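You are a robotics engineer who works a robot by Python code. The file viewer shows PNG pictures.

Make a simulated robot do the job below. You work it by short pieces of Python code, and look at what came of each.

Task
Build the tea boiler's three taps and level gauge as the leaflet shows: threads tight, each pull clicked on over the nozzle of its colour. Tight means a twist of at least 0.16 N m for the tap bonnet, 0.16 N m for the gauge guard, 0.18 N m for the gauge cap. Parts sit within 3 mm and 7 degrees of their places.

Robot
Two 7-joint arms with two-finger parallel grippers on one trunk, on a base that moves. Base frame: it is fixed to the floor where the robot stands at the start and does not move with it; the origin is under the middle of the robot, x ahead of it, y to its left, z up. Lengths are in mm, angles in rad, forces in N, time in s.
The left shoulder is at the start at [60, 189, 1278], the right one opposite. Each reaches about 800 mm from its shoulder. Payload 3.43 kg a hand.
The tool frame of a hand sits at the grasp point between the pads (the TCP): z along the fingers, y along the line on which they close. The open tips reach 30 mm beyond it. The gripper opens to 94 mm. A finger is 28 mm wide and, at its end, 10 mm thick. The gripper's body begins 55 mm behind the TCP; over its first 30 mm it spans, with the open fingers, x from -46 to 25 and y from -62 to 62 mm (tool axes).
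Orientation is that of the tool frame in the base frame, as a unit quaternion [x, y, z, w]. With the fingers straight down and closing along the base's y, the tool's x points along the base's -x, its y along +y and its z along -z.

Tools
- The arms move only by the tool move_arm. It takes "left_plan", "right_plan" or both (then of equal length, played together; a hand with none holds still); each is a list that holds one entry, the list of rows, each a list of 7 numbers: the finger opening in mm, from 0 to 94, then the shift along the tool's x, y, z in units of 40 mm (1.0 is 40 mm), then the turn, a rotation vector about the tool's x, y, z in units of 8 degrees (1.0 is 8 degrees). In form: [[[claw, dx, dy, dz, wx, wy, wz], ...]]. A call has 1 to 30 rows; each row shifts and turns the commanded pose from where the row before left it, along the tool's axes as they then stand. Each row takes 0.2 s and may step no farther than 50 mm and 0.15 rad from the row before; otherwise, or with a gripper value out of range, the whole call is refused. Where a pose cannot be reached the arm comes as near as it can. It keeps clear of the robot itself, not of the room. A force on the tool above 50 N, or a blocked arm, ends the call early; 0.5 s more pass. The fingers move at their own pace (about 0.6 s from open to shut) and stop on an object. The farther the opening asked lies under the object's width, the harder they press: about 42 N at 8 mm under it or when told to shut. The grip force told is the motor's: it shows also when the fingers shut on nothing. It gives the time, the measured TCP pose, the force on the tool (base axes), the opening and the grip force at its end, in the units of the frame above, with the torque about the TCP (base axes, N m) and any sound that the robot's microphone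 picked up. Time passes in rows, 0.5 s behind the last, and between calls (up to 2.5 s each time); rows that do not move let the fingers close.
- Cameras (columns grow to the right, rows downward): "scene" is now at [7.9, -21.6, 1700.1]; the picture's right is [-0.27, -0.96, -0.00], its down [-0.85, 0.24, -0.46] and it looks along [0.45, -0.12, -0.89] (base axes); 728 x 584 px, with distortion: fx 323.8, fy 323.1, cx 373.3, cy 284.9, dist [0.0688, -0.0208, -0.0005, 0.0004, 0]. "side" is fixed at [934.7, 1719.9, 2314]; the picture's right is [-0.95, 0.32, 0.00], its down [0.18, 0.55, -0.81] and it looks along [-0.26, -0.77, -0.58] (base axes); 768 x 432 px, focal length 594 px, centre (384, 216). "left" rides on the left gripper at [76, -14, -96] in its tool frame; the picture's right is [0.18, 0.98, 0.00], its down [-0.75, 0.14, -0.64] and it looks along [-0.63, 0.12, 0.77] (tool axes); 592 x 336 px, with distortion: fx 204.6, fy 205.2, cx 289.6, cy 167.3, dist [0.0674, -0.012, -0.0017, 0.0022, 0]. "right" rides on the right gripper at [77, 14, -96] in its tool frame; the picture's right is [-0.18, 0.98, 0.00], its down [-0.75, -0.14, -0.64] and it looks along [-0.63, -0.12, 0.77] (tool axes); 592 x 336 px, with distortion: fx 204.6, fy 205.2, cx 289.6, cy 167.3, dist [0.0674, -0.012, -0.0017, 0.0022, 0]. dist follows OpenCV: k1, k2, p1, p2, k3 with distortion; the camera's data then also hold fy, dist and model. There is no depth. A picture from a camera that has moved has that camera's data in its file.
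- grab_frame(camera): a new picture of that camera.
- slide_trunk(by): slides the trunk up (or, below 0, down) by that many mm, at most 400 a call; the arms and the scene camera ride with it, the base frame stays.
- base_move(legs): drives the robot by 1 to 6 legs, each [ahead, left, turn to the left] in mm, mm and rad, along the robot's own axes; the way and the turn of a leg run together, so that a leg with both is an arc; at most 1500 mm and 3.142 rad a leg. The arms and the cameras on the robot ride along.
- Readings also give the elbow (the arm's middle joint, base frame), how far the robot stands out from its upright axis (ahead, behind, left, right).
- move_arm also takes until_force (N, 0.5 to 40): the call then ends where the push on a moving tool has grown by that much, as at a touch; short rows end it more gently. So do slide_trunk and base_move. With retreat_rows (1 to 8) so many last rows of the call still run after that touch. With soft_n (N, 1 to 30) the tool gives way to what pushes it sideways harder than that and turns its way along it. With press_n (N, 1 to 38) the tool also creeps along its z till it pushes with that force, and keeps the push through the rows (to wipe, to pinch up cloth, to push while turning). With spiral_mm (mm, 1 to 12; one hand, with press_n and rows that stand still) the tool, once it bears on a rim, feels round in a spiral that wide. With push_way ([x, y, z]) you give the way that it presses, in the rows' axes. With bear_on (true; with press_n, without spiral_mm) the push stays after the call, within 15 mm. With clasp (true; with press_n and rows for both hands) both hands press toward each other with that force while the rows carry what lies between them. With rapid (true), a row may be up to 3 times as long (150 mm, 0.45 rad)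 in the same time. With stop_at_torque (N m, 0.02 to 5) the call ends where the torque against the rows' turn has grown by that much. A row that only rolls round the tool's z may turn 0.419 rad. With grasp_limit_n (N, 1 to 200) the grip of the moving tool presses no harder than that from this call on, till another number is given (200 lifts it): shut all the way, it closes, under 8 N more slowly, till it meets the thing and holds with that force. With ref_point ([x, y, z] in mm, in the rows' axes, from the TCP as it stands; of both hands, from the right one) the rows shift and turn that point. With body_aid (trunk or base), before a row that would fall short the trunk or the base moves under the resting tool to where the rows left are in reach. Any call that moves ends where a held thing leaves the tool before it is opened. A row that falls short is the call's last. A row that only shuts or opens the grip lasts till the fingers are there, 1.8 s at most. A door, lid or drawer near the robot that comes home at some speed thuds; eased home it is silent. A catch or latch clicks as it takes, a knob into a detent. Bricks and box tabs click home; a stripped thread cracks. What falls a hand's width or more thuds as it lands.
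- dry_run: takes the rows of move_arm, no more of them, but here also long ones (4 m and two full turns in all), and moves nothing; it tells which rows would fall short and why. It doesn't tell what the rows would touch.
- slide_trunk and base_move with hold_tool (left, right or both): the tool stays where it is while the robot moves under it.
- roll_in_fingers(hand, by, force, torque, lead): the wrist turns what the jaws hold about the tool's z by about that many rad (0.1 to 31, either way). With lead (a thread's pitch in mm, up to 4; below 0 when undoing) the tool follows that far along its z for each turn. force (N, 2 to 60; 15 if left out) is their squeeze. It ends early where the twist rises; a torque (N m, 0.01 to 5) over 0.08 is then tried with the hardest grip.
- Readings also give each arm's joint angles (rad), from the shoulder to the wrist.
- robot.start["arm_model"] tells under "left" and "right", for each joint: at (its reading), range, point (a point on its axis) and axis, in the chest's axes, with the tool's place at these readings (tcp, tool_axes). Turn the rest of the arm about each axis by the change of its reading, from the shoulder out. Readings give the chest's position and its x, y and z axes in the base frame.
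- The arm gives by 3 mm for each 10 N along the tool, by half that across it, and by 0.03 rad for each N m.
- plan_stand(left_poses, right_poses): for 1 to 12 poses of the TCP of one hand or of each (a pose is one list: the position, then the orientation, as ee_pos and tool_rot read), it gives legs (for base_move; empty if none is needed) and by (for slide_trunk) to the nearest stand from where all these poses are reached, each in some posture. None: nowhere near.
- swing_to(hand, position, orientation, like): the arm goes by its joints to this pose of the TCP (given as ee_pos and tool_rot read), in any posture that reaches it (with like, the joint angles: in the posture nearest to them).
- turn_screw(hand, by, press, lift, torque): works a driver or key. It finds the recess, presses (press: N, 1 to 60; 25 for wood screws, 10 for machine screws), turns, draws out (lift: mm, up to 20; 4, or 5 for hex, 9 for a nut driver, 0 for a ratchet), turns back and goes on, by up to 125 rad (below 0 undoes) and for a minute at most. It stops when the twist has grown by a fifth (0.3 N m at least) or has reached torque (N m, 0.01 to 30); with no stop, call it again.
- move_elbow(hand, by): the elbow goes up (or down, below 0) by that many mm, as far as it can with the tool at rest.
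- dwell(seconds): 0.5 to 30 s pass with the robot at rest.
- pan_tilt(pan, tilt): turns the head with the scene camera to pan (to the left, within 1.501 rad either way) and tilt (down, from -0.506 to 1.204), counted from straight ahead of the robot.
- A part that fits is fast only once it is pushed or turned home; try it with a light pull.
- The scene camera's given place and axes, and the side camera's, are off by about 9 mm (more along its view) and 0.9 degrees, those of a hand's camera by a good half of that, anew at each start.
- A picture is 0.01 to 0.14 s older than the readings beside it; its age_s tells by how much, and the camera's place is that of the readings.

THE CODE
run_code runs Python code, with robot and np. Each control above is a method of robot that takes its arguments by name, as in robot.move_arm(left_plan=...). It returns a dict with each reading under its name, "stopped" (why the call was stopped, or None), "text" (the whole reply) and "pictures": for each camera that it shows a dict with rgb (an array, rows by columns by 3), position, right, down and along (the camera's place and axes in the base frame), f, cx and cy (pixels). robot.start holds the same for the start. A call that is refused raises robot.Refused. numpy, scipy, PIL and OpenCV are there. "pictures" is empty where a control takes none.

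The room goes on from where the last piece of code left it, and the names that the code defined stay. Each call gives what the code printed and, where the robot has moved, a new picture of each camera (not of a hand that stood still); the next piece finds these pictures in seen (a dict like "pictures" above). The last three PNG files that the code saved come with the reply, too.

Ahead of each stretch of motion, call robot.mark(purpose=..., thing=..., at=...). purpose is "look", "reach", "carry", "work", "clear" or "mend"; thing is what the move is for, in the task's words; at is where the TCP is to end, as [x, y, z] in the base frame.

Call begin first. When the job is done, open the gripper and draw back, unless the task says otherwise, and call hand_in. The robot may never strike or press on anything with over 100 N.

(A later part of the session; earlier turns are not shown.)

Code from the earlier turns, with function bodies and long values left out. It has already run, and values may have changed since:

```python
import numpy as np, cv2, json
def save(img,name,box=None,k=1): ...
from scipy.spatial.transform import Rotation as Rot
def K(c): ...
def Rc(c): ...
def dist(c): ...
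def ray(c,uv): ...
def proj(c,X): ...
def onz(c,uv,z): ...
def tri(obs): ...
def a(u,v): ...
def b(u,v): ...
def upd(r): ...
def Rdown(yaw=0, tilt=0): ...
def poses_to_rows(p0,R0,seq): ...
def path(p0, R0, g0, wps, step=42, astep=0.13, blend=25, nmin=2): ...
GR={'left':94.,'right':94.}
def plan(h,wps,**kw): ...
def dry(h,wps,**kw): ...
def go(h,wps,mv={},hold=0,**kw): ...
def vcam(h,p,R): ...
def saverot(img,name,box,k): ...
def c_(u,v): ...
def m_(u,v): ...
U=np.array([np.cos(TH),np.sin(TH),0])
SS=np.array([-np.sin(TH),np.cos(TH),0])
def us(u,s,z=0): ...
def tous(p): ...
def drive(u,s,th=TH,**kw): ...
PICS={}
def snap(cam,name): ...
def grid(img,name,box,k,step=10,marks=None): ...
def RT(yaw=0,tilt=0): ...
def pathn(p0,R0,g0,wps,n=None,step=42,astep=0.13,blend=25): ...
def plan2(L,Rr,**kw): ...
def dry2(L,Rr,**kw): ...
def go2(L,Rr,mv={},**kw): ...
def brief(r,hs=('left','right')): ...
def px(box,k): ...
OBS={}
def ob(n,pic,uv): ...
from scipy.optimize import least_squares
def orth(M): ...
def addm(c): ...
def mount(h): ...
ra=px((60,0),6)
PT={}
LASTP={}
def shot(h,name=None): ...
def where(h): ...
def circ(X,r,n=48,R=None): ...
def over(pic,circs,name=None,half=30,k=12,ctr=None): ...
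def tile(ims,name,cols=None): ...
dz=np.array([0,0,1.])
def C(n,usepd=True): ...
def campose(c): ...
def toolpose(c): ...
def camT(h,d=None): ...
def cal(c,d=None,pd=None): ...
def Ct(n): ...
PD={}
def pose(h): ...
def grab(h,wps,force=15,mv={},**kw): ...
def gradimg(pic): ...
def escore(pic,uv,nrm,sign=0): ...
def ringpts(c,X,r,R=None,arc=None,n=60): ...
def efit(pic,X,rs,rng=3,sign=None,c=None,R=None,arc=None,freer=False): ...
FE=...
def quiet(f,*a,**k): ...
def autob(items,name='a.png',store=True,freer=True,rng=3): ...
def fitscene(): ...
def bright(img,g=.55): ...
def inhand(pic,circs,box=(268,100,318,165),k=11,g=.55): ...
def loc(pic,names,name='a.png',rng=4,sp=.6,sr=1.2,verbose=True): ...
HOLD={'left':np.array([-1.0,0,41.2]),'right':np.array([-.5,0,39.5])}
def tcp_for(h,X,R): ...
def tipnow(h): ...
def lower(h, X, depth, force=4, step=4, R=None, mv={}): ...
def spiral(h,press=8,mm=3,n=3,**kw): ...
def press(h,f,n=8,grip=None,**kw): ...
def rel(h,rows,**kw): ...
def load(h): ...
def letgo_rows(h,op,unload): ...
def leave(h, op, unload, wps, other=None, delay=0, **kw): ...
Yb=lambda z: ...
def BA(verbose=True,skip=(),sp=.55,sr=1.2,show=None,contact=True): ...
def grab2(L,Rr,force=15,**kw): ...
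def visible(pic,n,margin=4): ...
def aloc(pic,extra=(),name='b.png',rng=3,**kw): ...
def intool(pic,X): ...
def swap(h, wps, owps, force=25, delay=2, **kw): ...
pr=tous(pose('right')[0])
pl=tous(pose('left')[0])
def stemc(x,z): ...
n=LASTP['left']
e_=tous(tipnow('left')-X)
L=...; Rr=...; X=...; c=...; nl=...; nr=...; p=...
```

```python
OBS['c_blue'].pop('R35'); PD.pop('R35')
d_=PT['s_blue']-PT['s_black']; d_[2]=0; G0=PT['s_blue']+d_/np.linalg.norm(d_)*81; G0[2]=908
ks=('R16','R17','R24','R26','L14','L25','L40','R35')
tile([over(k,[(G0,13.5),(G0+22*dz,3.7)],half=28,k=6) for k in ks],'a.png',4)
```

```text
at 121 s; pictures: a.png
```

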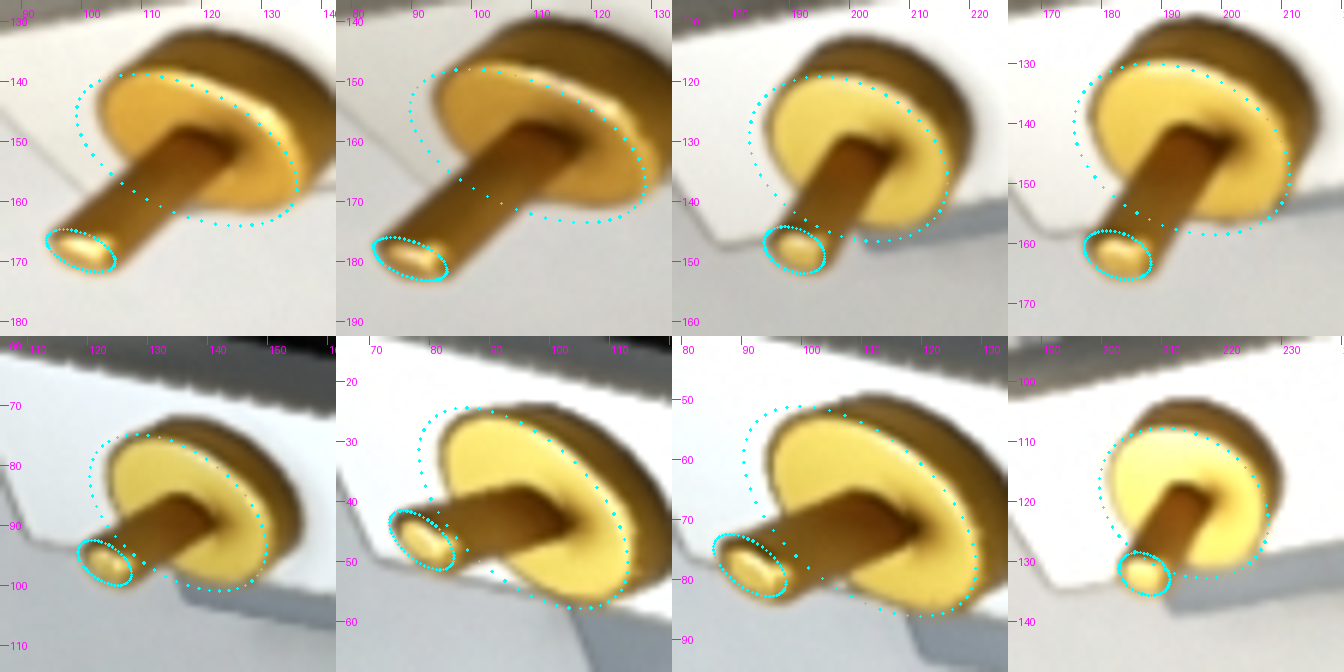

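```python
PT['g_disc']=G0+1.3*SS-.3*U-.3*dz; FE['g_disc']=([12.7],[0])
OBS.pop('g_tip',None)
autob([(k,'g_disc') for k in ks],rng=1,name='b.png')
BA(show=('g_disc','s_blue','c_blue','c_black','c_red'))
print('tip - target',tous(tipnow('right')-PT['c_blue']),PD['R35'])
c=C('R35'); X=PT['c_blue']; grid(bright(c['rgb'],.8),'a.png',(265,80,320,130),8,10,[proj(c,circ(X,11)),proj(c,circ(PT['s_blue'],16.9))])
```

```text
R16 g_disc shift [1.25, -1.02] r [13.02]
R17 g_disc shift [1.27, -1.35] r [12.99]
R24 g_disc shift [0.15, -0.82] r [12.81]
R26 g_disc shift [0.19, -0.52] r [13.17]
L14 g_disc shift [0.32, -0.47] r [13.11]
L25 g_disc shift [0.26, -0.92] r [12.67]
L40 g_disc shift [0.15, -0.27] r [12.7]
R35 g_disc shift [-0.56, -0.11] r [13.07]
cost 71.7 L [ -4.    3.8 -11.9  -2.9  14.8  -1.5] R [-2.4  2.1 -5.8 -1.3 -2.6  6.7] w,dy,dz [13.4  1.2  0.3] cam in tool [  80.4  -18.7 -108.1] [  78.7   12.4 -102.1]
  s_blue [396.2 328.9 914.6] [0.4 0.3 0.6] 16
  c_red [394.3 478.4 924.8] [0.5 0.3 0.7] 10
  c_black [395.  403.6 924.5] [0.4 0.2 0.7] 12
  c_blue [395.9 328.8 924.3] [0.4 0.4 0.8] 8
  g_disc [397.8 248.  905.2] [0.4 0.8 1.1] 8
rms 0.46 []
tip - target [-0.5 -0.4  7.8] [-0.1  0.3 -0.2  0.2  0.  -0. ]
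at 121 s; pictures: b.png, a.png
```

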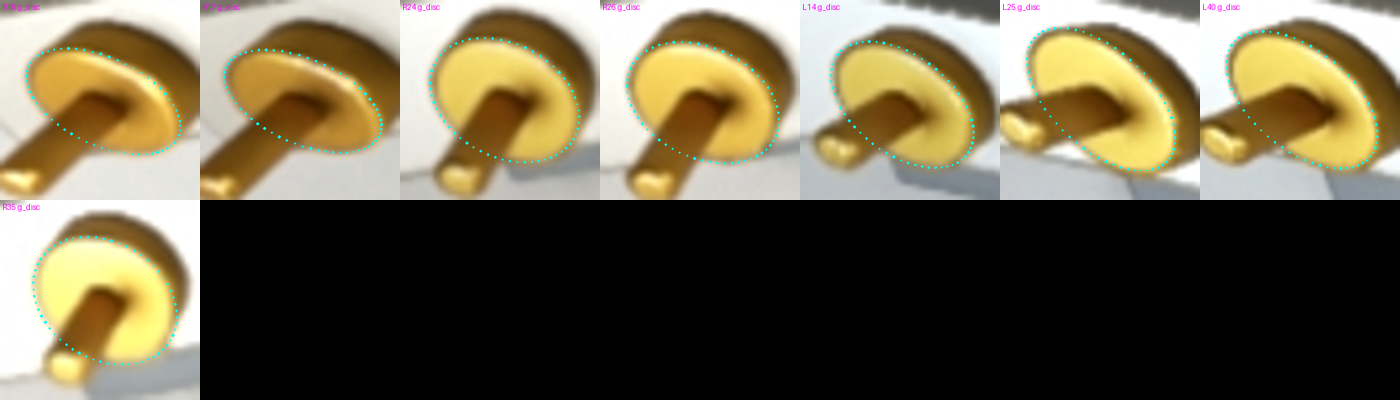

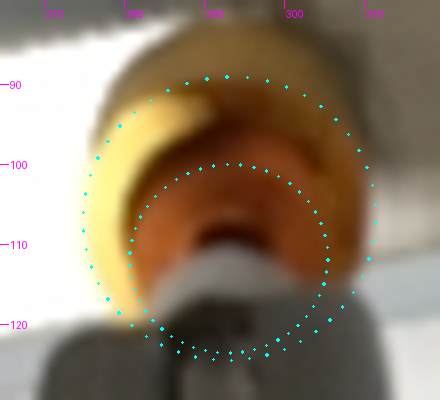

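```python
r=lower('right',X,13,force=8,step=4)
n=LASTP['right']; loc(n,['g_disc'],rng=2,name=None); e_=tous(tipnow('right')-X); print(e_)
if e_[2]<-8.3:
    p=tous(pose('right')[0])
    Rr=[(us(p[0],p[1],1040),RT(),26),(us(395,250,1060),RT(),28),(us(400,60,1050),RT(),30)]
    L=[(us(420,440,1065),RT(),30)]
    robot.mark(purpose='clear',thing='stem in the blue tap',at=Rr[-1][0].round().tolist())
    r=leave('right',24,0,Rr,other=L,delay=2,step=35,blend=15); nl=shot('left'); nr=shot('right'); print(nl,nr)
PT['spr2']=tri([(C('R3'),OBS['spr2']['R3']),(C('R12'),(81.5,226)),(C('R20'),(323,107.5))])[0]
PT['spr3']=tri([(C('R3'),OBS['spr3']['R3']),(C('R4'),ra(256,298)),(C('R21'),(147,195.5))])[0]
for k in('spr1','spr2','spr3'): print(k,tous(PT[k]))
def sprc(Y,h=18): return [(Y,6.5),(Y-h*dz,6.5)]
tile([over(k,sprc(PT[s_]),half=20,k=8) for s_,k in(('spr1','R11'),('spr1','L27'),('spr1','R19'),('spr2','R12'),('spr2','L12'),('spr2','R33'),('spr3','R4'),('spr3','R21'),('spr3','L11'),('spr3','R19'))],'a.png',5)
```

```text
t 122.3 stopped None []
  right us [396.2 329.6 975.6] yaw 0.3 z [0.008, 0.003, -1.0] F [-0.4 -1.6  6.4] M [-0.09, -0.07, 0.01] grip 7.1 26.8
   {"right joints allow a turn about the tool's z of": [2.269, -3.491]}
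R36 tip - target [  1.1   0.5 -10.2]
loc R36 pd [-0.3 -0.1 -0.1] [ 0.   0.1 -0.1] res [-0.03, -0.07] tcp [395.96, 329.04, 975.77] z [0.0073, 0.0032, -1.0]
[  0.8   0.4 -10.3]
t 126.4 stopped None []
  left us [ 421.1  441.5 1062.8] yaw 0.2 z [-0.005, 0.006, -1.0] F [ 0.1  0.  -0.2] M [-0.01, 0.03, -0.03] grip 29.1 0.0
  right us [ 399.5   58.7 1047.6] yaw 0.1 z [-0.002, 0.002, -1.0] F [0.  0.3 0. ] M [0.03, -0.01, 0.01] grip 28.9 0.1
   {"left joints allow a turn about the tool's z of": [3.142, -2.793], "right joints allow a turn about the tool's z of": [3.142, -2.793]}
L43 R37
spr1 [ 607.1 -421.1  847. ]
spr2 [ 573.1 -746.5  844.5]
spr3 [ 403.8 -729.9  846.4]
at 126 s; pictures: scene, right, left, side, a.png
```

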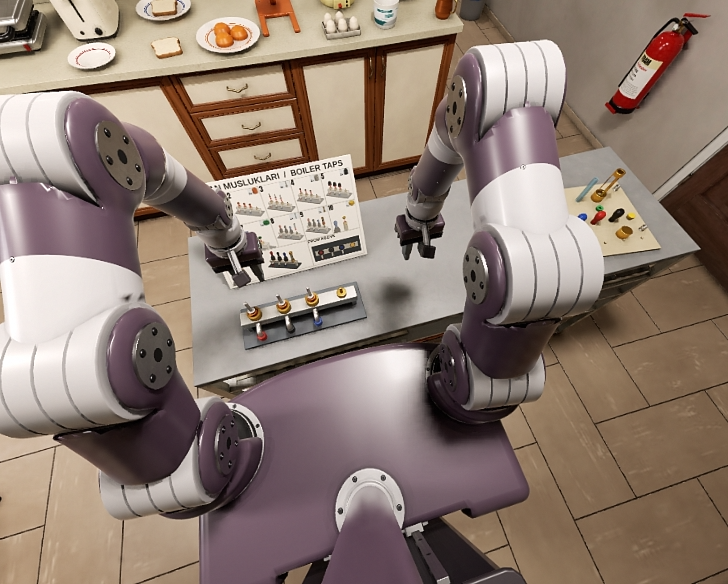

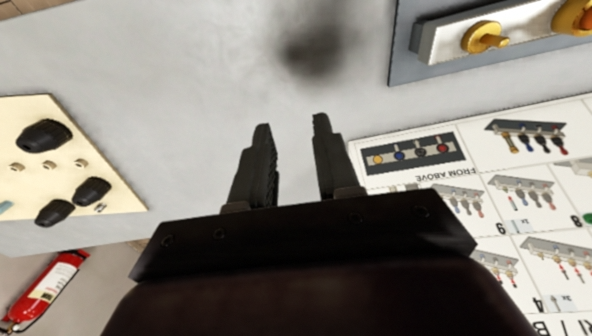

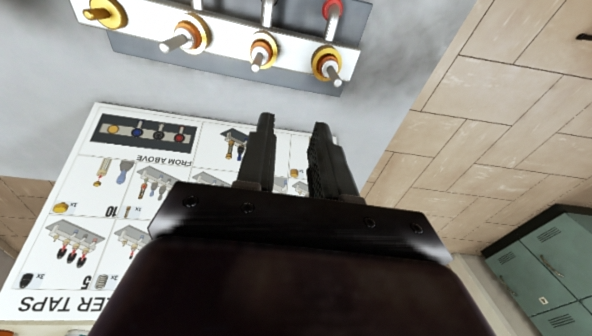

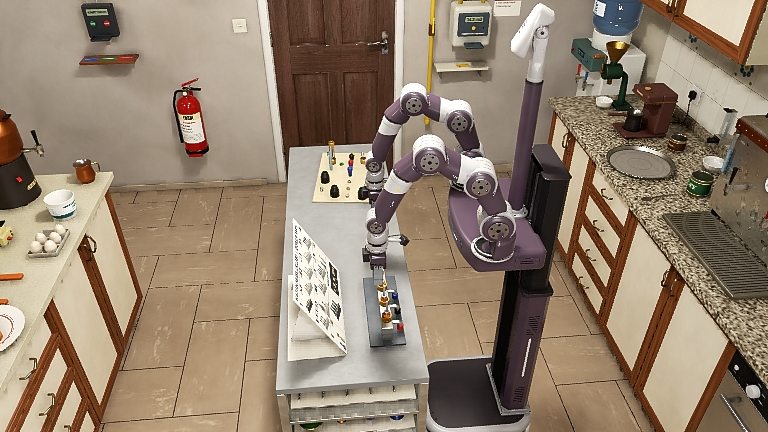

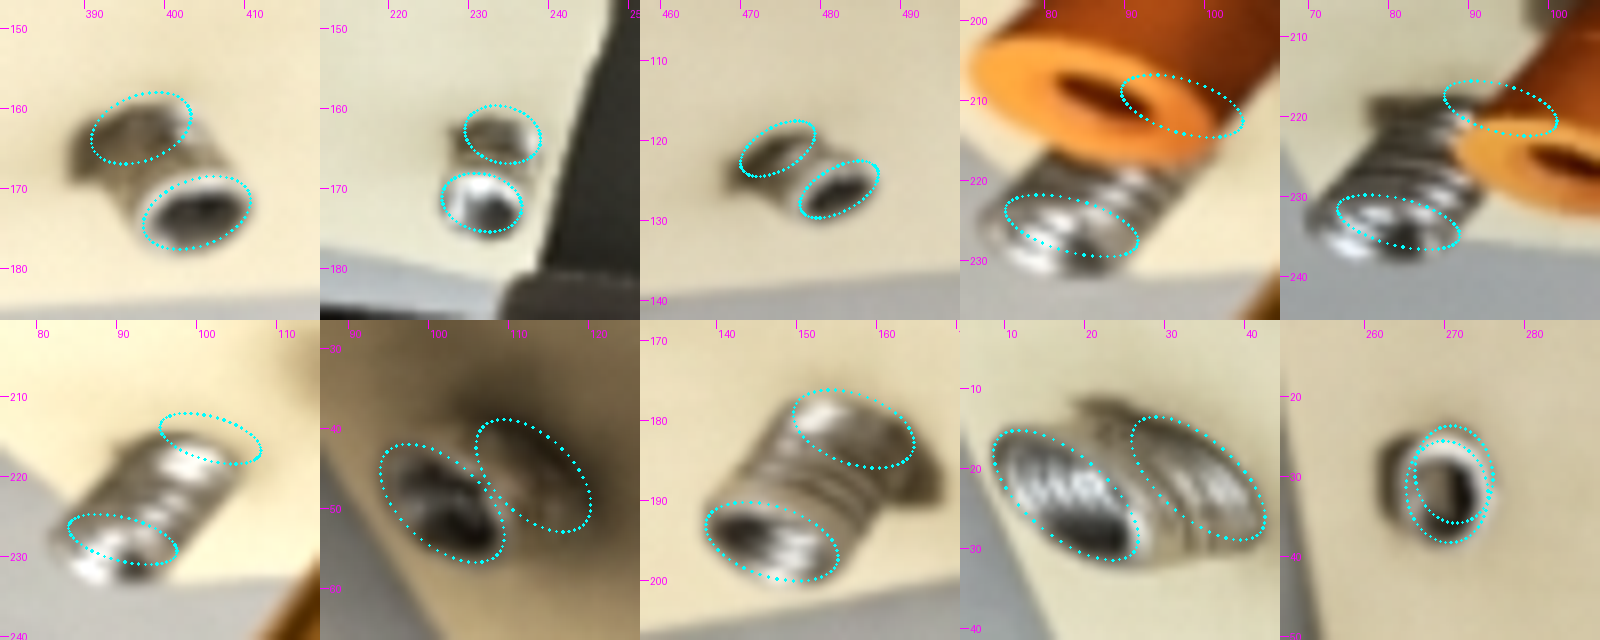

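```python
LIVE=['bon1','bon2','bon3','green','yellow','g_disc']
for k in('spr1','spr2','spr3'): FE[k]=([6.7],[0])
PT['spr2']=us(574.5,-748,846.5); PT['spr1'][2]=846.5; PT['spr3'][2]=846.5
robot.mark(purpose='reach',thing='springs',at=PT['spr3'].round().tolist())
r=drive(12,-480)
RL=RT(0,10)
tl=PT['spr1']-RL.apply([0,0,18]); tr_=PT['spr3']+18*dz
L=[(tl+90*dz-20*U,RL,30),(tl+42*dz,RL,30)]; Rr=[(tr_+40*dz,RT(),30)]
d=dry2(L+[(tl,RL,30)],Rr)
if 'every row' in d['text']:
    r=go2(L,Rr,step=35); nl=shot('left'); nr=shot('right'); print(nl,nr)
    aloc(nl,name='b.png'); aloc(nr,name='c.png')
    tile([over(k,sprc(PT[s_]),half=22,k=10) for s_,k in(('spr1',nl),('spr3',nr))],'a.png')
```

```text
t 130.7 stopped None []
  left us [ 425.  -334.9 1063.9] yaw 0.4 z [-0.007, 0.005, -1.0] F [-0.4  0.3 -0.4] M [0.01, 0.0, -0.03] grip 29.1 0.1
  right us [ 404.8 -717.1 1046.8] yaw 0.2 z [-0.002, -0.0, -1.0] F [ 0.4  0.2 -0.5] M [0.0, 0.0, 0.07] grip 28.9 0.0
base [  13.1 -488.6    0. ] -12.547775713365029
9 every row is in reach
t 133.6 stopped None []
  left us [ 604.3 -423.3  906.4] yaw 0.1 z [0.172, 0.001, -0.985] F [-1.2 -1.   0.3] M [-0.03, 0.02, 0.02] grip 29.1 0.2
  right us [ 405.2 -729.2  903.9] yaw 0.1 z [-0.002, -0.0, -1.0] F [-0.2 -0.   0. ] M [0.01, -0.01, 0.03] grip 28.9 0.0
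   {"left joints allow a turn about the tool's z of": [3.316, -2.618], "right joints allow a turn about the tool's z of": [3.142, -2.793]}
L44 R38
L44 bon2 shift [-1.1, 0.28] r [4.49]
L44 bon3 shift [0.9, -0.04] r [4.42]
loc L44 pd [-0.5 -0.   0.9] [-0.1  0.1  0. ] res [0.12, -0.02, -0.13, 0.06] tcp [604.32, -423.22, 907.24] z [0.1733, 0.0008, -0.9849]
R38 bon3 shift [-0.06, -0.28] r [4.25]
loc R38 pd [ 0.1 -0.   0.1] [ 0.1 -0.1 -0.1] res [-0.0, 0.05] tcp [405.24, -728.93, 903.71] z [-0.0013, -0.0001, -1.0]
at 134 s; pictures: scene, right, left, side, b.png, c.png, a.png
```

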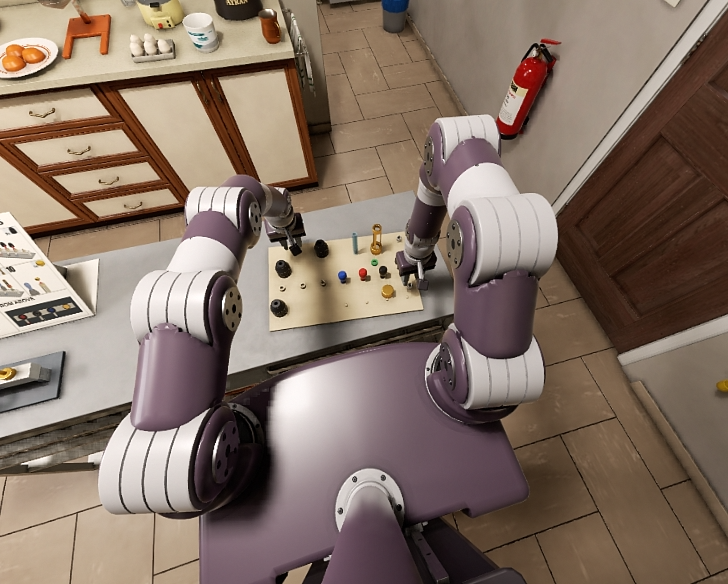

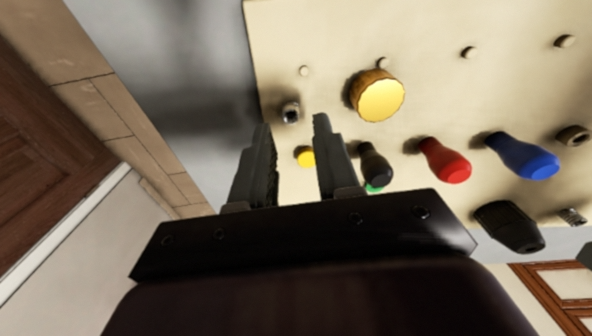

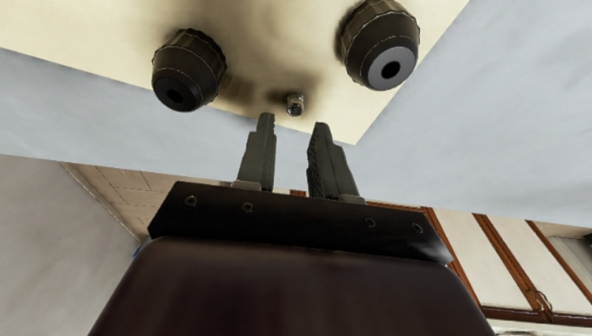

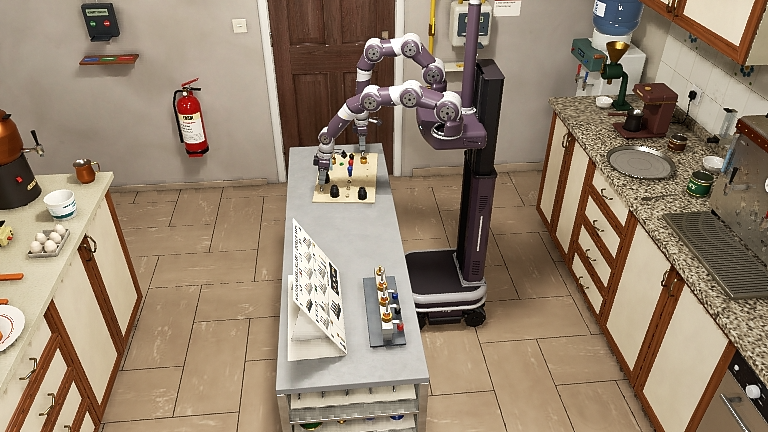

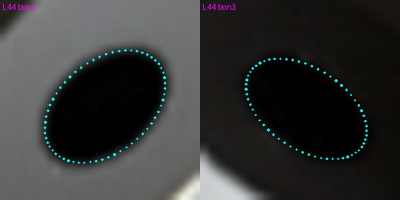

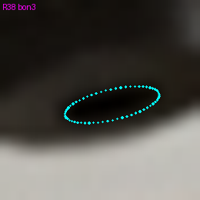

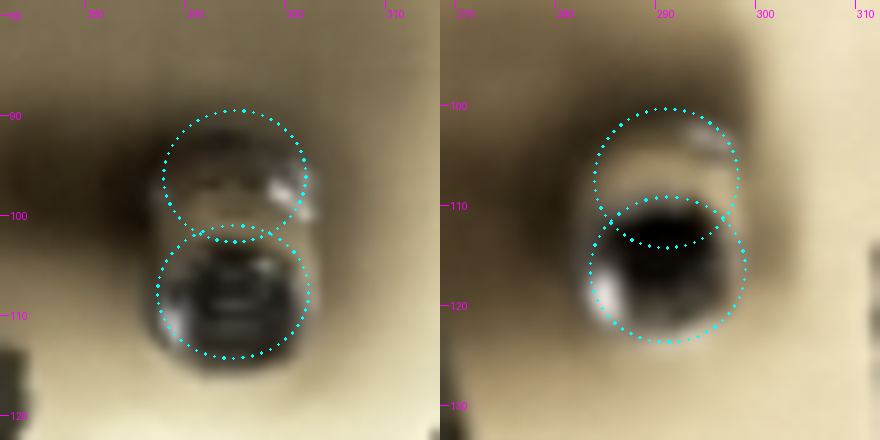

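```python
PT['spr1']=onz(C('L44'),(294.4,108.7),846.5); PT['spr3']=onz(C('R38'),(290.9,116.8),846.5); print(tous(PT['spr1']),tous(PT['spr3']))
OBS.pop('spr1'); OBS.pop('spr3'); OBS.pop('spr2')
tl=PT['spr1']-RL.apply([0,0,19]); tr_=PT['spr3']+18*dz
r=grab2([(tl,RL,30)],[(tr_,RT(),30)],force=12,step=18); nl=shot('left'); nr=shot('right'); print(nl,nr)
aloc(nl,name=None); aloc(nr,name=None)
TOP={'left':intool(nl,PT['spr1']),'right':intool(nr,PT['spr3'])}; AX={'left':C(nl)['R'].inv().apply([0,0,-1]),'right':C(nr)['R'].inv().apply([0,0,-1])}; print(TOP,AX['left'].tolist())
pl=tous(pose('left')[0]); pr=tous(pose('right')[0])
L=[(us(pl[0],pl[1],960),RL,0),(us(450,-370,1045),RL,0),(us(390,-320,1045),RL,0)]
Rr=[(us(pr[0],pr[1],960),RT(),0),(us(390,-680,1045),RT(),0)]
robot.mark(purpose='carry',thing='springs',at=L[-1][0].round().tolist())
r=go2(L,Rr); nl=shot('left'); nr=shot('right'); print(nl,nr)
def axR(a): return Rot.align_vectors([a],[[0,0,1]])[0]
tile([inhand(k,[(TOP[h],7.2,48,axR(AX[h])),(TOP[h]+AX[h]*18.5,7.2,48,axR(AX[h]))],box=(272,110,312,162),k=11,g=.7) for h,k in(('left',nl),('right',nr))],'a.png')
```

```text
[ 608.  -421.3  846.5] [ 403.9 -730.2  846.5]
t 136.4 stopped None []
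  left us [ 605.4 -420.6  864.8] yaw 0.2 z [0.172, 0.004, -0.985] F [-0.8  0.2  0.4] M [-0.02, 0.01, -0.04] grip 14.7 11.9
  right us [ 404.6 -729.7  865.1] yaw -0.2 z [-0.002, 0.004, -1.0] F [0.5 0.4 0.5] M [-0.05, 0.01, 0.01] grip 14.9 12.1
   {'left_mean force': [-0.04, 0.23, -0.02], 'right_mean force': [-0.11, -0.08, -0.05], "left joints allow a turn about the tool's z of": [3.316, -2.618], "right joints allow a turn about the tool's z of": [5.934, -5.585]}
L45 R39
loc L45 pd [0.2 0.3 0.5] [ 0.1  0.1 -0.2] res [0.03, 0.08, -0.01, -0.03] tcp [605.43, -420.6, 865.09] z [0.1734, 0.003, -0.9848]
loc R39 pd [-0.1 -0.1 -0.7] [-0.5  0.4  0. ] res [-0.02, -0.11] tcp [403.91, -729.7, 864.25] z [-0.0019, 0.0019, -1.0]
{'left': array([ 0.7, -0.8, 18.7]), 'right': array([-0. , -0.6, 17.8])} [0.17341499964187834, -0.0024327083337491694, 0.9848458355648209]
t 139.2 stopped None []
  left us [ 388.2 -317.7 1044. ] yaw -0.3 z [0.177, -0.003, -0.984] F [ 0.6  0.1 -0.6] M [-0.03, 0.0, 0.04] grip 14.7 11.4
  right us [ 388.3 -680.4 1045.7] yaw 0.3 z [0.0, 0.0, -1.0] F [ 0.8 -0.1 -0.5] M [-0.01, 0.01, -0.02] grip 14.9 12.2
   {"left joints allow a turn about the tool's z of": [5.934, -2.793], "right joints allow a turn about the tool's z of": [2.967, -2.967]}
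L46 R40
at 139 s; pictures: scene, right, left, side, a.png
```

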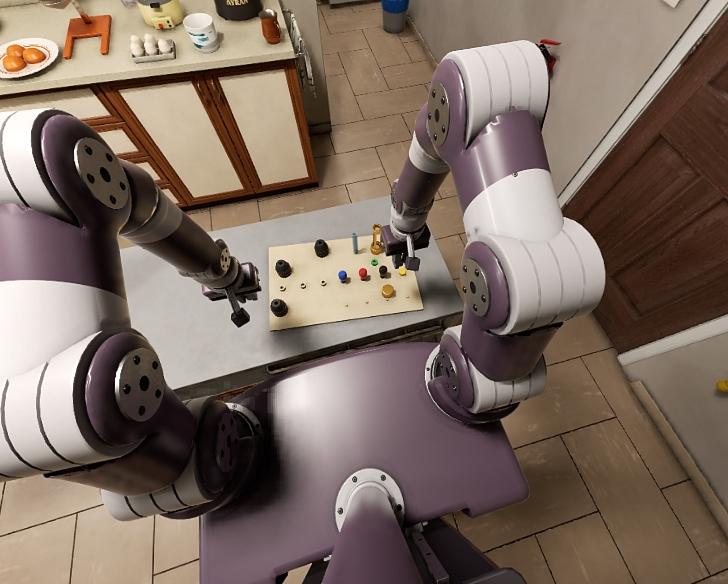

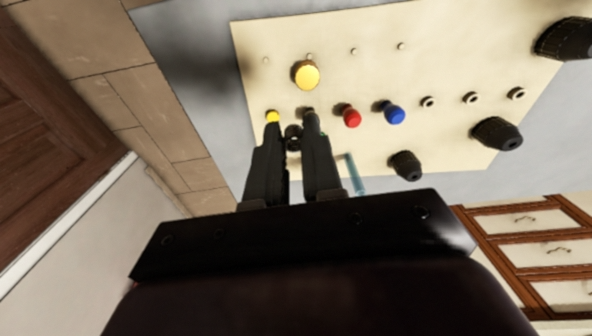

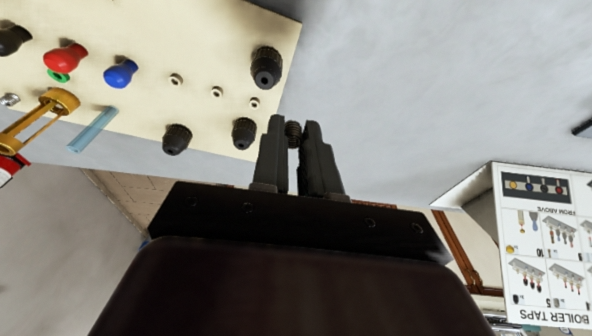

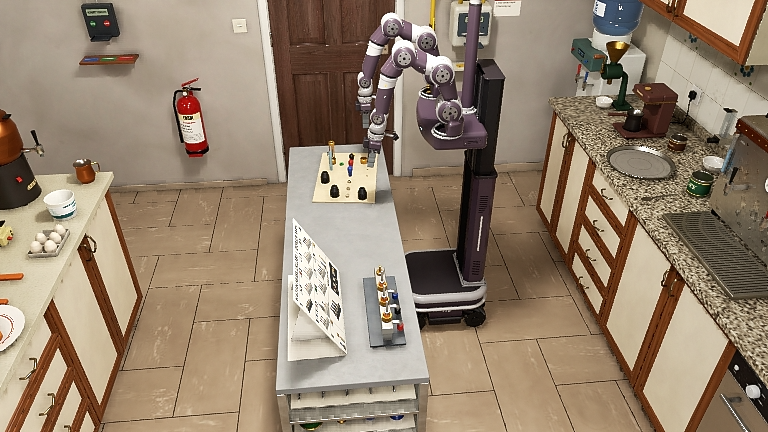

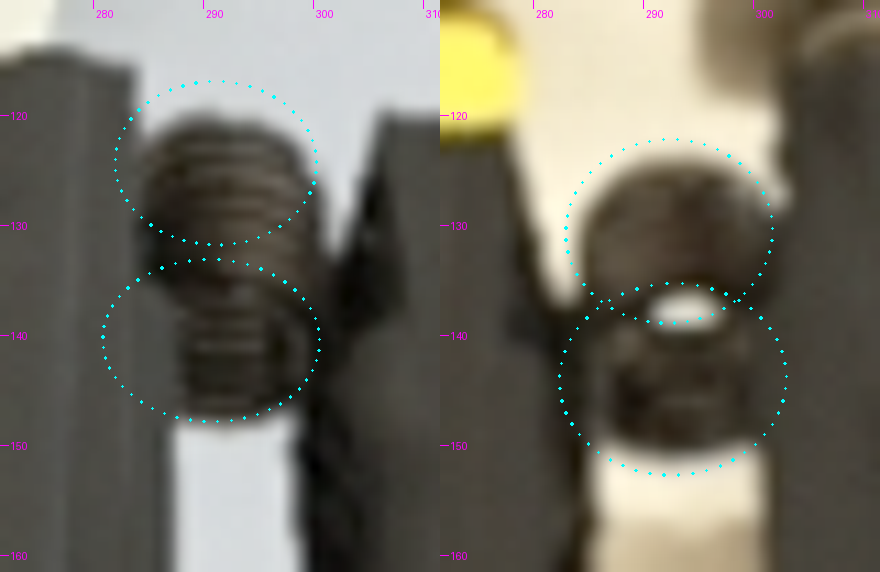

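```python
HOLD['left']=np.array([2.1,0,35.7]); HOLD['right']=np.array([-.4,0,35.])
for k in('red','black','blue'): PT['t_'+k]=PT['c_'+k]+51*dz
robot.mark(purpose='carry',thing='spring to the red tap',at=tcp_for('left',PT['t_red']-45*dz,RL).round().tolist())
r=drive(5,290); nl=shot('left'); nr=shot('right'); print(nl,nr)
it=[('t_red','R35'),('t_red','R36'),('t_red','L40'),('t_red','L41'),('t_red','L43'),('t_red',nl),('t_black','R35'),('t_black','R36'),('t_black','L42'),('t_black','L43'),('t_black',nl),('t_blue','L43'),('t_blue',nl)]
tile([over(k,[(PT[n_],3.75)],half=12,k=10) for n_,k in it],'a.png',7)
```

```text
t 143.3 stopped None []
  left us [ 380.3  469.1 1043.6] yaw -0.5 z [0.175, -0.003, -0.985] F [-0.4  0.5 -1.1] M [-0.05, -0.02, 0.0] grip 14.7 11.8
  right us [ 379.9  107.7 1045.7] yaw 0.1 z [0.0, 0.0, -1.0] F [-0.1  0.4 -0.4] M [-0.0, 0.01, -0.01] grip 14.9 12.0
base [  2. 300.   0.] -12.719663051904275
L47 R41
at 143 s; pictures: scene, right, left, side, a.png
```

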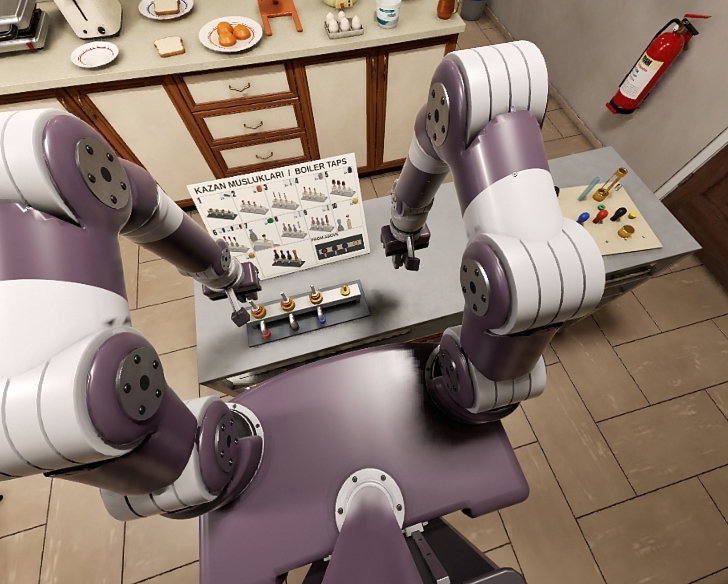

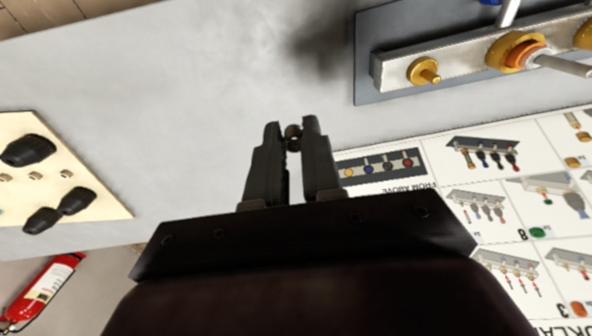

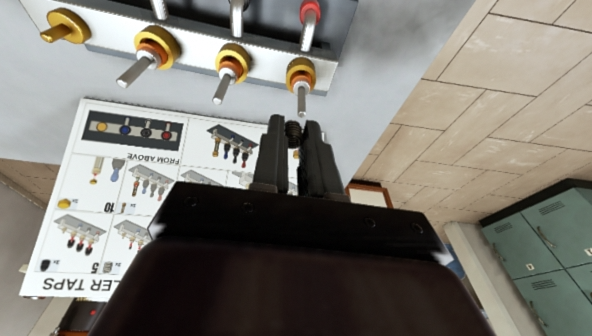

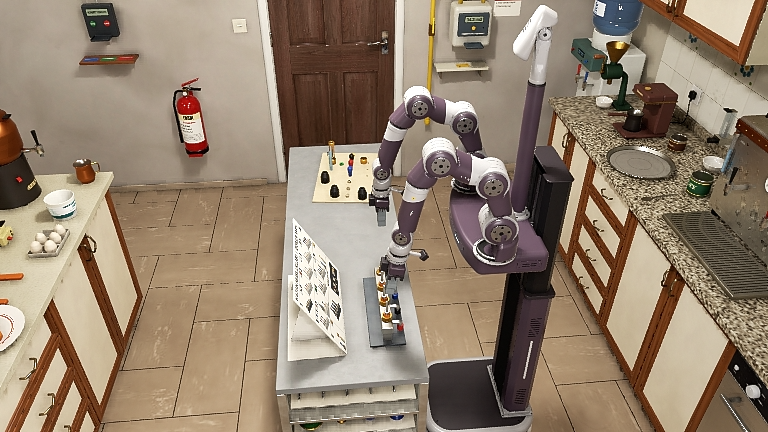

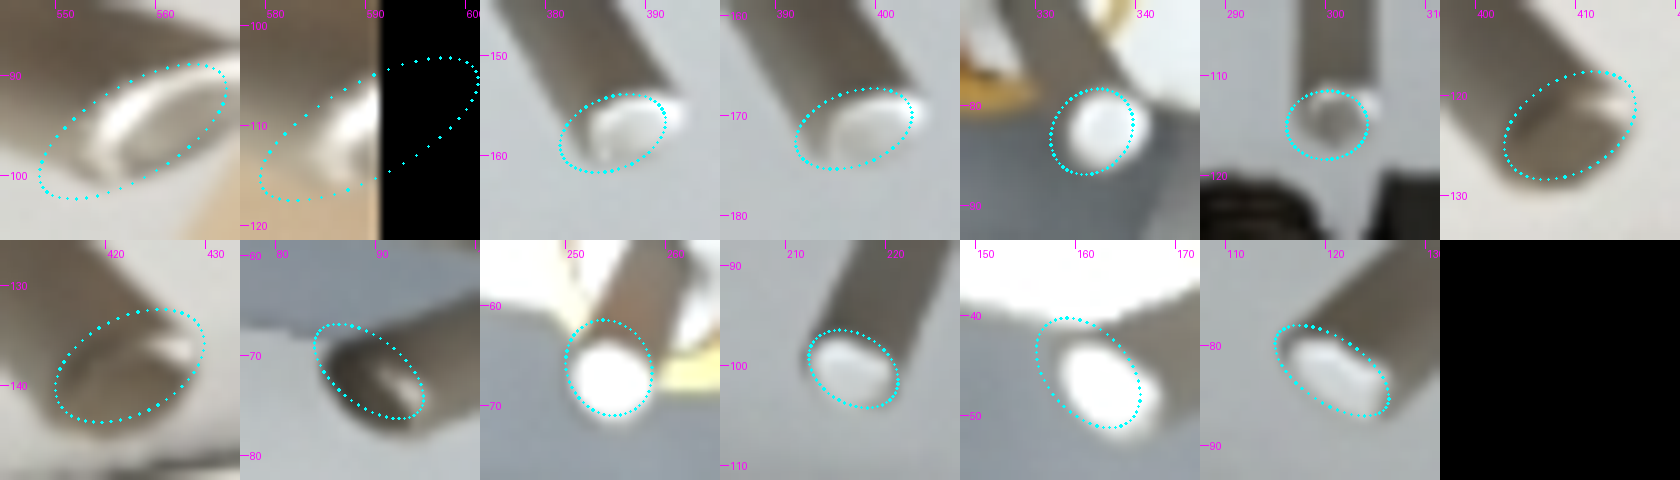

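```python
def nudge(n,pic,d): ob(n,pic,proj(C(pic),PT[n])[0]+np.array(d))
for n_,k,d in[('t_red','R35',(3.3,-.4)),('t_red','L40',(1.3,.1)),('t_red','L41',(1.1,.2)),('t_red','L43',(1.1,-.3)),('t_red','L47',(.8,0)),('t_black','R35',(0,1)),('t_black','R36',(-.3,1)),('t_black','L42',(.3,1)),('t_black','L43',(.3,.7)),('t_black','L47',(-.2,.2)),('t_blue','L43',(1.6,1)),('t_blue','L47',(.6,.6))]: nudge(n_,k,d)
autob([('L43','g_disc'),('L47','g_disc'),('R41','g_disc'),('R37','g_disc')],name=None,rng=2)
BA(show=('t_red','t_black','t_blue','g_disc'))
X=PT['t_red']
r=go2([(tcp_for('left',X+6*dz,RL),RL,0)],[(us(392,255,1075),RT(),0)],step=35); nl=shot('left'); nr=shot('right'); print(nl,nr)
loc(nl,['g_disc'],name=None) if visible(nl,'g_disc') else None
loc(nr,['g_disc'],name=None) if visible(nr,'g_disc') else None
print('tip - target',tous(tipnow('left')-X))
t,R=pose('left'); B=t+R.apply(HOLD['left'])
c=C(nr); uv=proj(c,B)[0]; x,y=int(uv[0]),int(uv[1]); print(uv)
im1=grid(c['rgb'],None,(x-35,y-25,x+25,y+25),10,10,[proj(c,circ(B,7.2)),proj(c,circ(X,3.75))])
c=C(nl); im2=grid(bright(c['rgb'],.8),None,(265,100,320,155),9,10,[proj(c,circ(B,7.2)),proj(c,circ(X,3.75))])
im3=over(nl,[(PT['t_black'],3.75)],half=12,k=14)
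tile([im1,im2,im3],'a.png')
```

```text
cost 78.7 L [ -4.    4.  -11.9  -1.9  14.9  -1.3] R [-2.2  2.  -5.5 -0.9 -3.6  6.6] w,dy,dz [13.4  1.2  0.3] cam in tool [  80.2  -18.7 -108.2] [  78.5   12.6 -101.9]
  g_disc [397.6 248.4 905.6] [0.4 0.4 0.8] 13
  t_red [393.8 478.8 976.4] [0.6 0.4 0.9] 5
  t_black [395.3 403.4 975.9] [0.5 0.3 0.8] 5
  t_blue [396.  329.7 976.3] [0.5 0.8 1.3] 2
rms 0.44 []
t 144.9 stopped None []
  left us [ 388.4  477.4 1019. ] yaw -0.1 z [0.174, -0.001, -0.985] F [-0.1 -0.3 -0.6] M [0.04, 0.01, 0.0] grip 14.7 11.7
  right us [ 391.3  254.  1073.5] yaw 0.1 z [0.0, 0.0, -1.0] F [ 0.7  0.2 -0.3] M [-0.01, -0.0, 0.04] grip 14.9 11.2
   {"left joints allow a turn about the tool's z of": [5.76, -2.793], "right joints allow a turn about the tool's z of": [2.443, -3.316]}
L48 R42
loc R42 pd [ 1.5 -1.3  0.4] [-0.5 -0.7  0. ] res [-0.18, 0.42] tcp [392.92, 252.93, 1074.46] z [0.0024, -0.0009, -1.0]
tip - target [-0.4 -1.6  6.8]
[580.9  41.4]
at 145 s; pictures: scene, right, left, side, a.png
```

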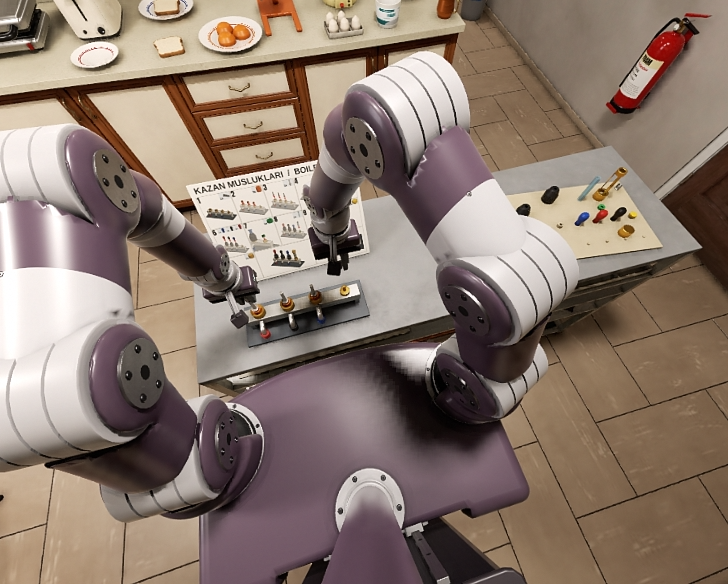

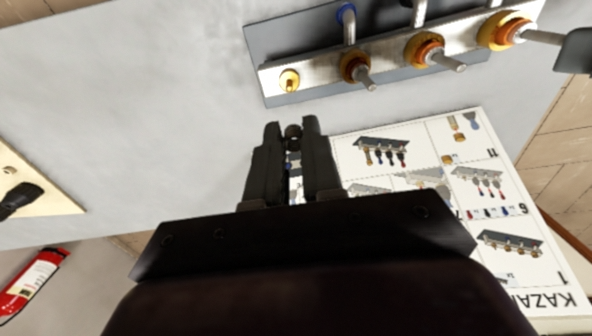

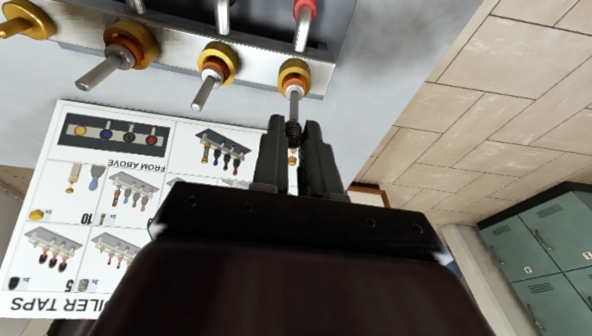

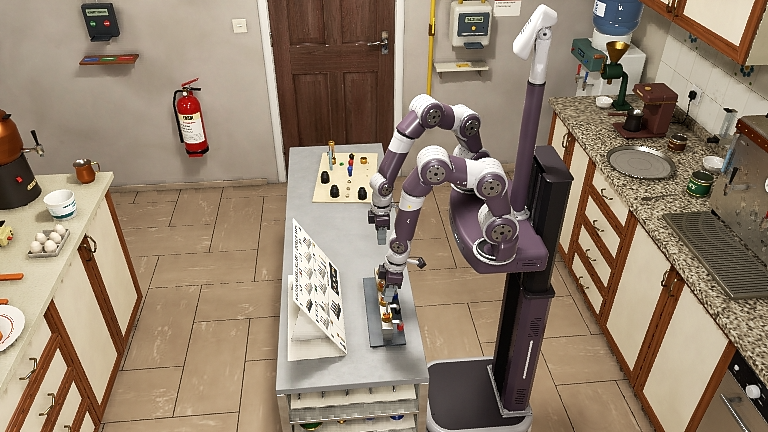

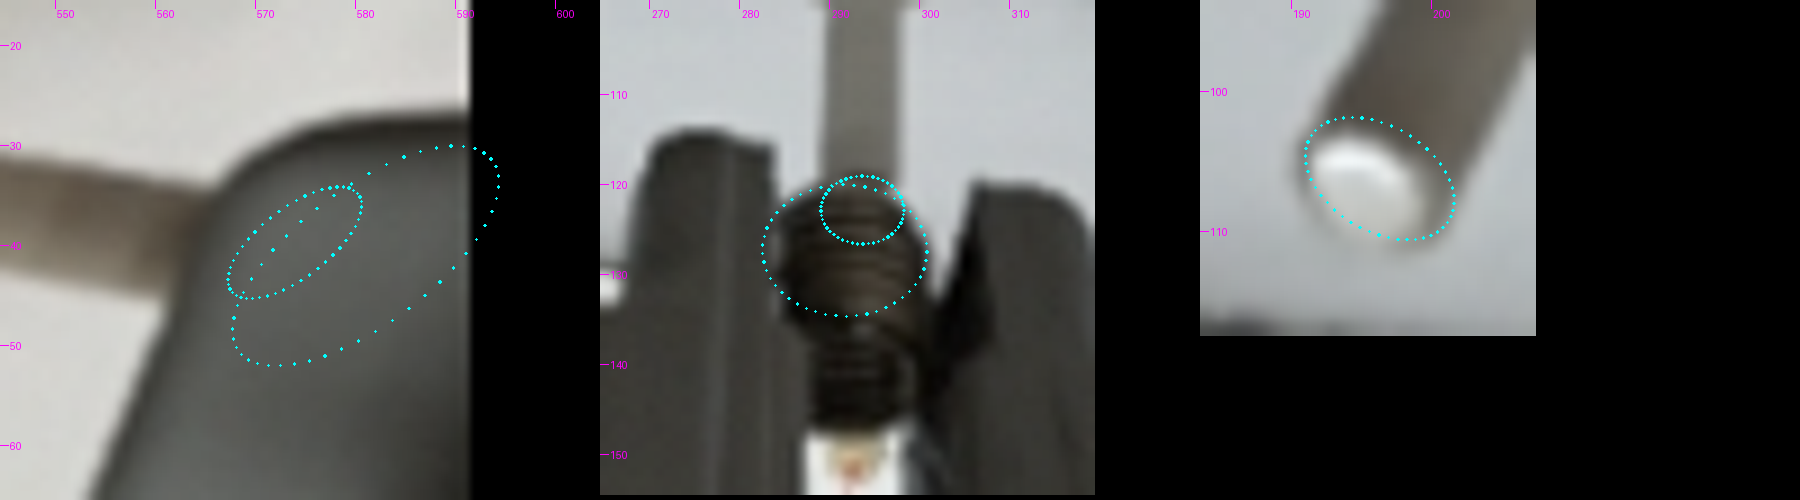

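```python
OBS['g_disc'].pop('R42'); PD.pop('R42')
def reloc(pic,sp=.6,sr=1.2):
    names=[n for n in OBS if pic in OBS[n] and n in PT]
    c=PICS[pic]; c.pop('_tp',None); c['_tp']=toolpose(c)
    X=np.array([PT[n] for n in names]); uv=np.array([OBS[n][pic] for n in names])
    f=lambda x: np.r_[((proj(cal(c,None,x),X)-uv)/.3).ravel(),x[:3]/sp,x[3:]/sr]
    PD[pic]=least_squares(f,np.zeros(6),loss='soft_l1',f_scale=2).x
nudge('t_black','L48',(-.6,.9)); nudge('t_red','L48',(0,.8)); reloc('L48'); HOLD['left'][1]=.3
print(tous(tipnow('left')-X))
r=lower('left',X,48,force=3,step=5,R=RL)
```

```text
[-0.6 -1.2  6. ]
t 148.0 stopped stopped in row 12 (left hand): the force on the tool changed by as much as was asked; the commanded pose now lies on the row's line, as far along as the tool got []
  left us [390.  478.7 968. ] yaw -0.1 z [0.174, -0.001, -0.985] F [-0.7 -0.4 -1.1] M [0.01, 0.0, -0.03] grip 14.4 10.4
   {"left joints allow a turn about the tool's z of": [5.76, -2.967], 'stopped in row 12 (left hand)': "the force on the tool changed by as much as was asked; the commanded pose now lies on the row's line, as far along as the tool got"}
L49 tip - target [ -0.2   0.3 -44. ]
at 148 s; pictures: scene, left, side
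```

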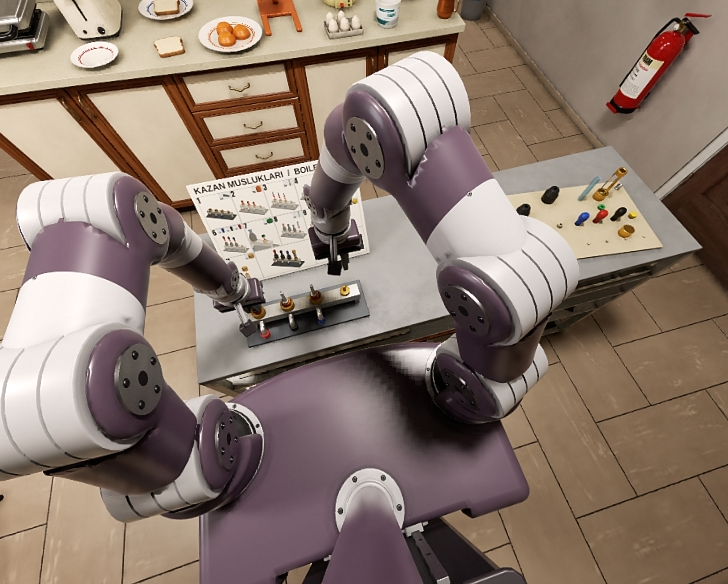

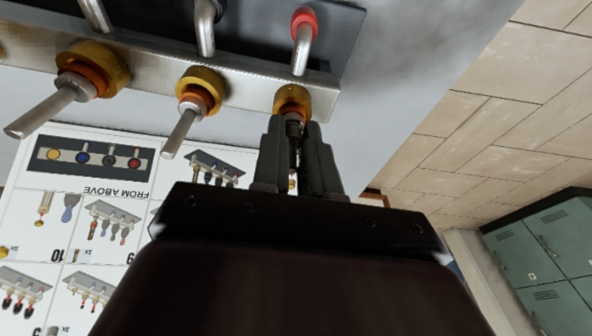

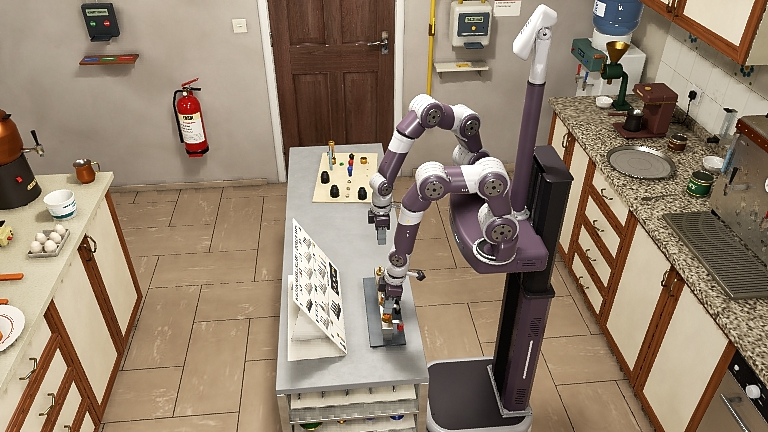

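```python
p=tous(pose('left')[0]); X=PT['t_black']; HOLD['right']=np.array([-.4,.2,35.])
L=[(us(p[0],p[1],1035),RL,28),(us(385,620,1065),RT(),40)]
Rr=[(tcp_for('right',X+35*dz-15*SS,RT()),RT(),0),(tcp_for('right',X+12*dz,RT()),RT(),0)]
robot.mark(purpose='carry',thing='spring to the black tap',at=tcp_for('right',X-45*dz,RT()).round().tolist())
r=leave('left',27,0,L,other=Rr,delay=2,step=30,blend=15); nl=shot('left'); nr=shot('right'); print(nl,nr)
loc(nr,['g_disc'],name='b.png',rng=2); print('tip - target',tous(tipnow('right')-X))
t,R=pose('right'); B=t+R.apply(HOLD['right']); c=C(nr)
im2=grid(bright(c['rgb'],.8),None,(268,103,318,158),8,10,[proj(c,circ(B,7.2)),proj(c,circ(B+16*dz,7.2)),proj(c,circ(X,3.75))])
tile([im2,over(nr,[(PT['t_blue'],3.75)],half=12,k=14),over(nr,[(PT['t_red'],3.75)],half=12,k=14),over(nr,[(PT['t_red']-45*dz,7.2),(PT['t_red']-29*dz,7.2)],half=26,k=8)],'a.png')
```

```text
t 151.2 stopped None []
  left us [ 386.2  618.5 1065.8] yaw 0.3 z [-0.004, -0.002, -1.0] F [ 0.7 -0.4  0.5] M [-0.02, 0.02, 0.02] grip 40.5 0.1
  right us [ 395.9  401.7 1024.1] yaw 0.1 z [-0.0, 0.002, -1.0] F [-0.1 -0.1 -0.5] M [-0.02, -0.02, 0.01] grip 14.9 12.5
   {"left joints allow a turn about the tool's z of": [2.618, -3.316], "right joints allow a turn about the tool's z of": [2.269, -3.665]}
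L50 R43
R43 g_disc shift [-0.13, -0.74] r [12.8]
loc R43 pd [ 0.5 -0.1  0.2] [-0.2 -0.2  0.3] res [0.0, 0.15] tcp [396.18, 401.63, 1024.15] z [-0.0001, 0.0012, -1.0]
tip - target [ 1.3 -1.6 13.2]
at 151 s; pictures: scene, right, left, side, b.png, a.png
```

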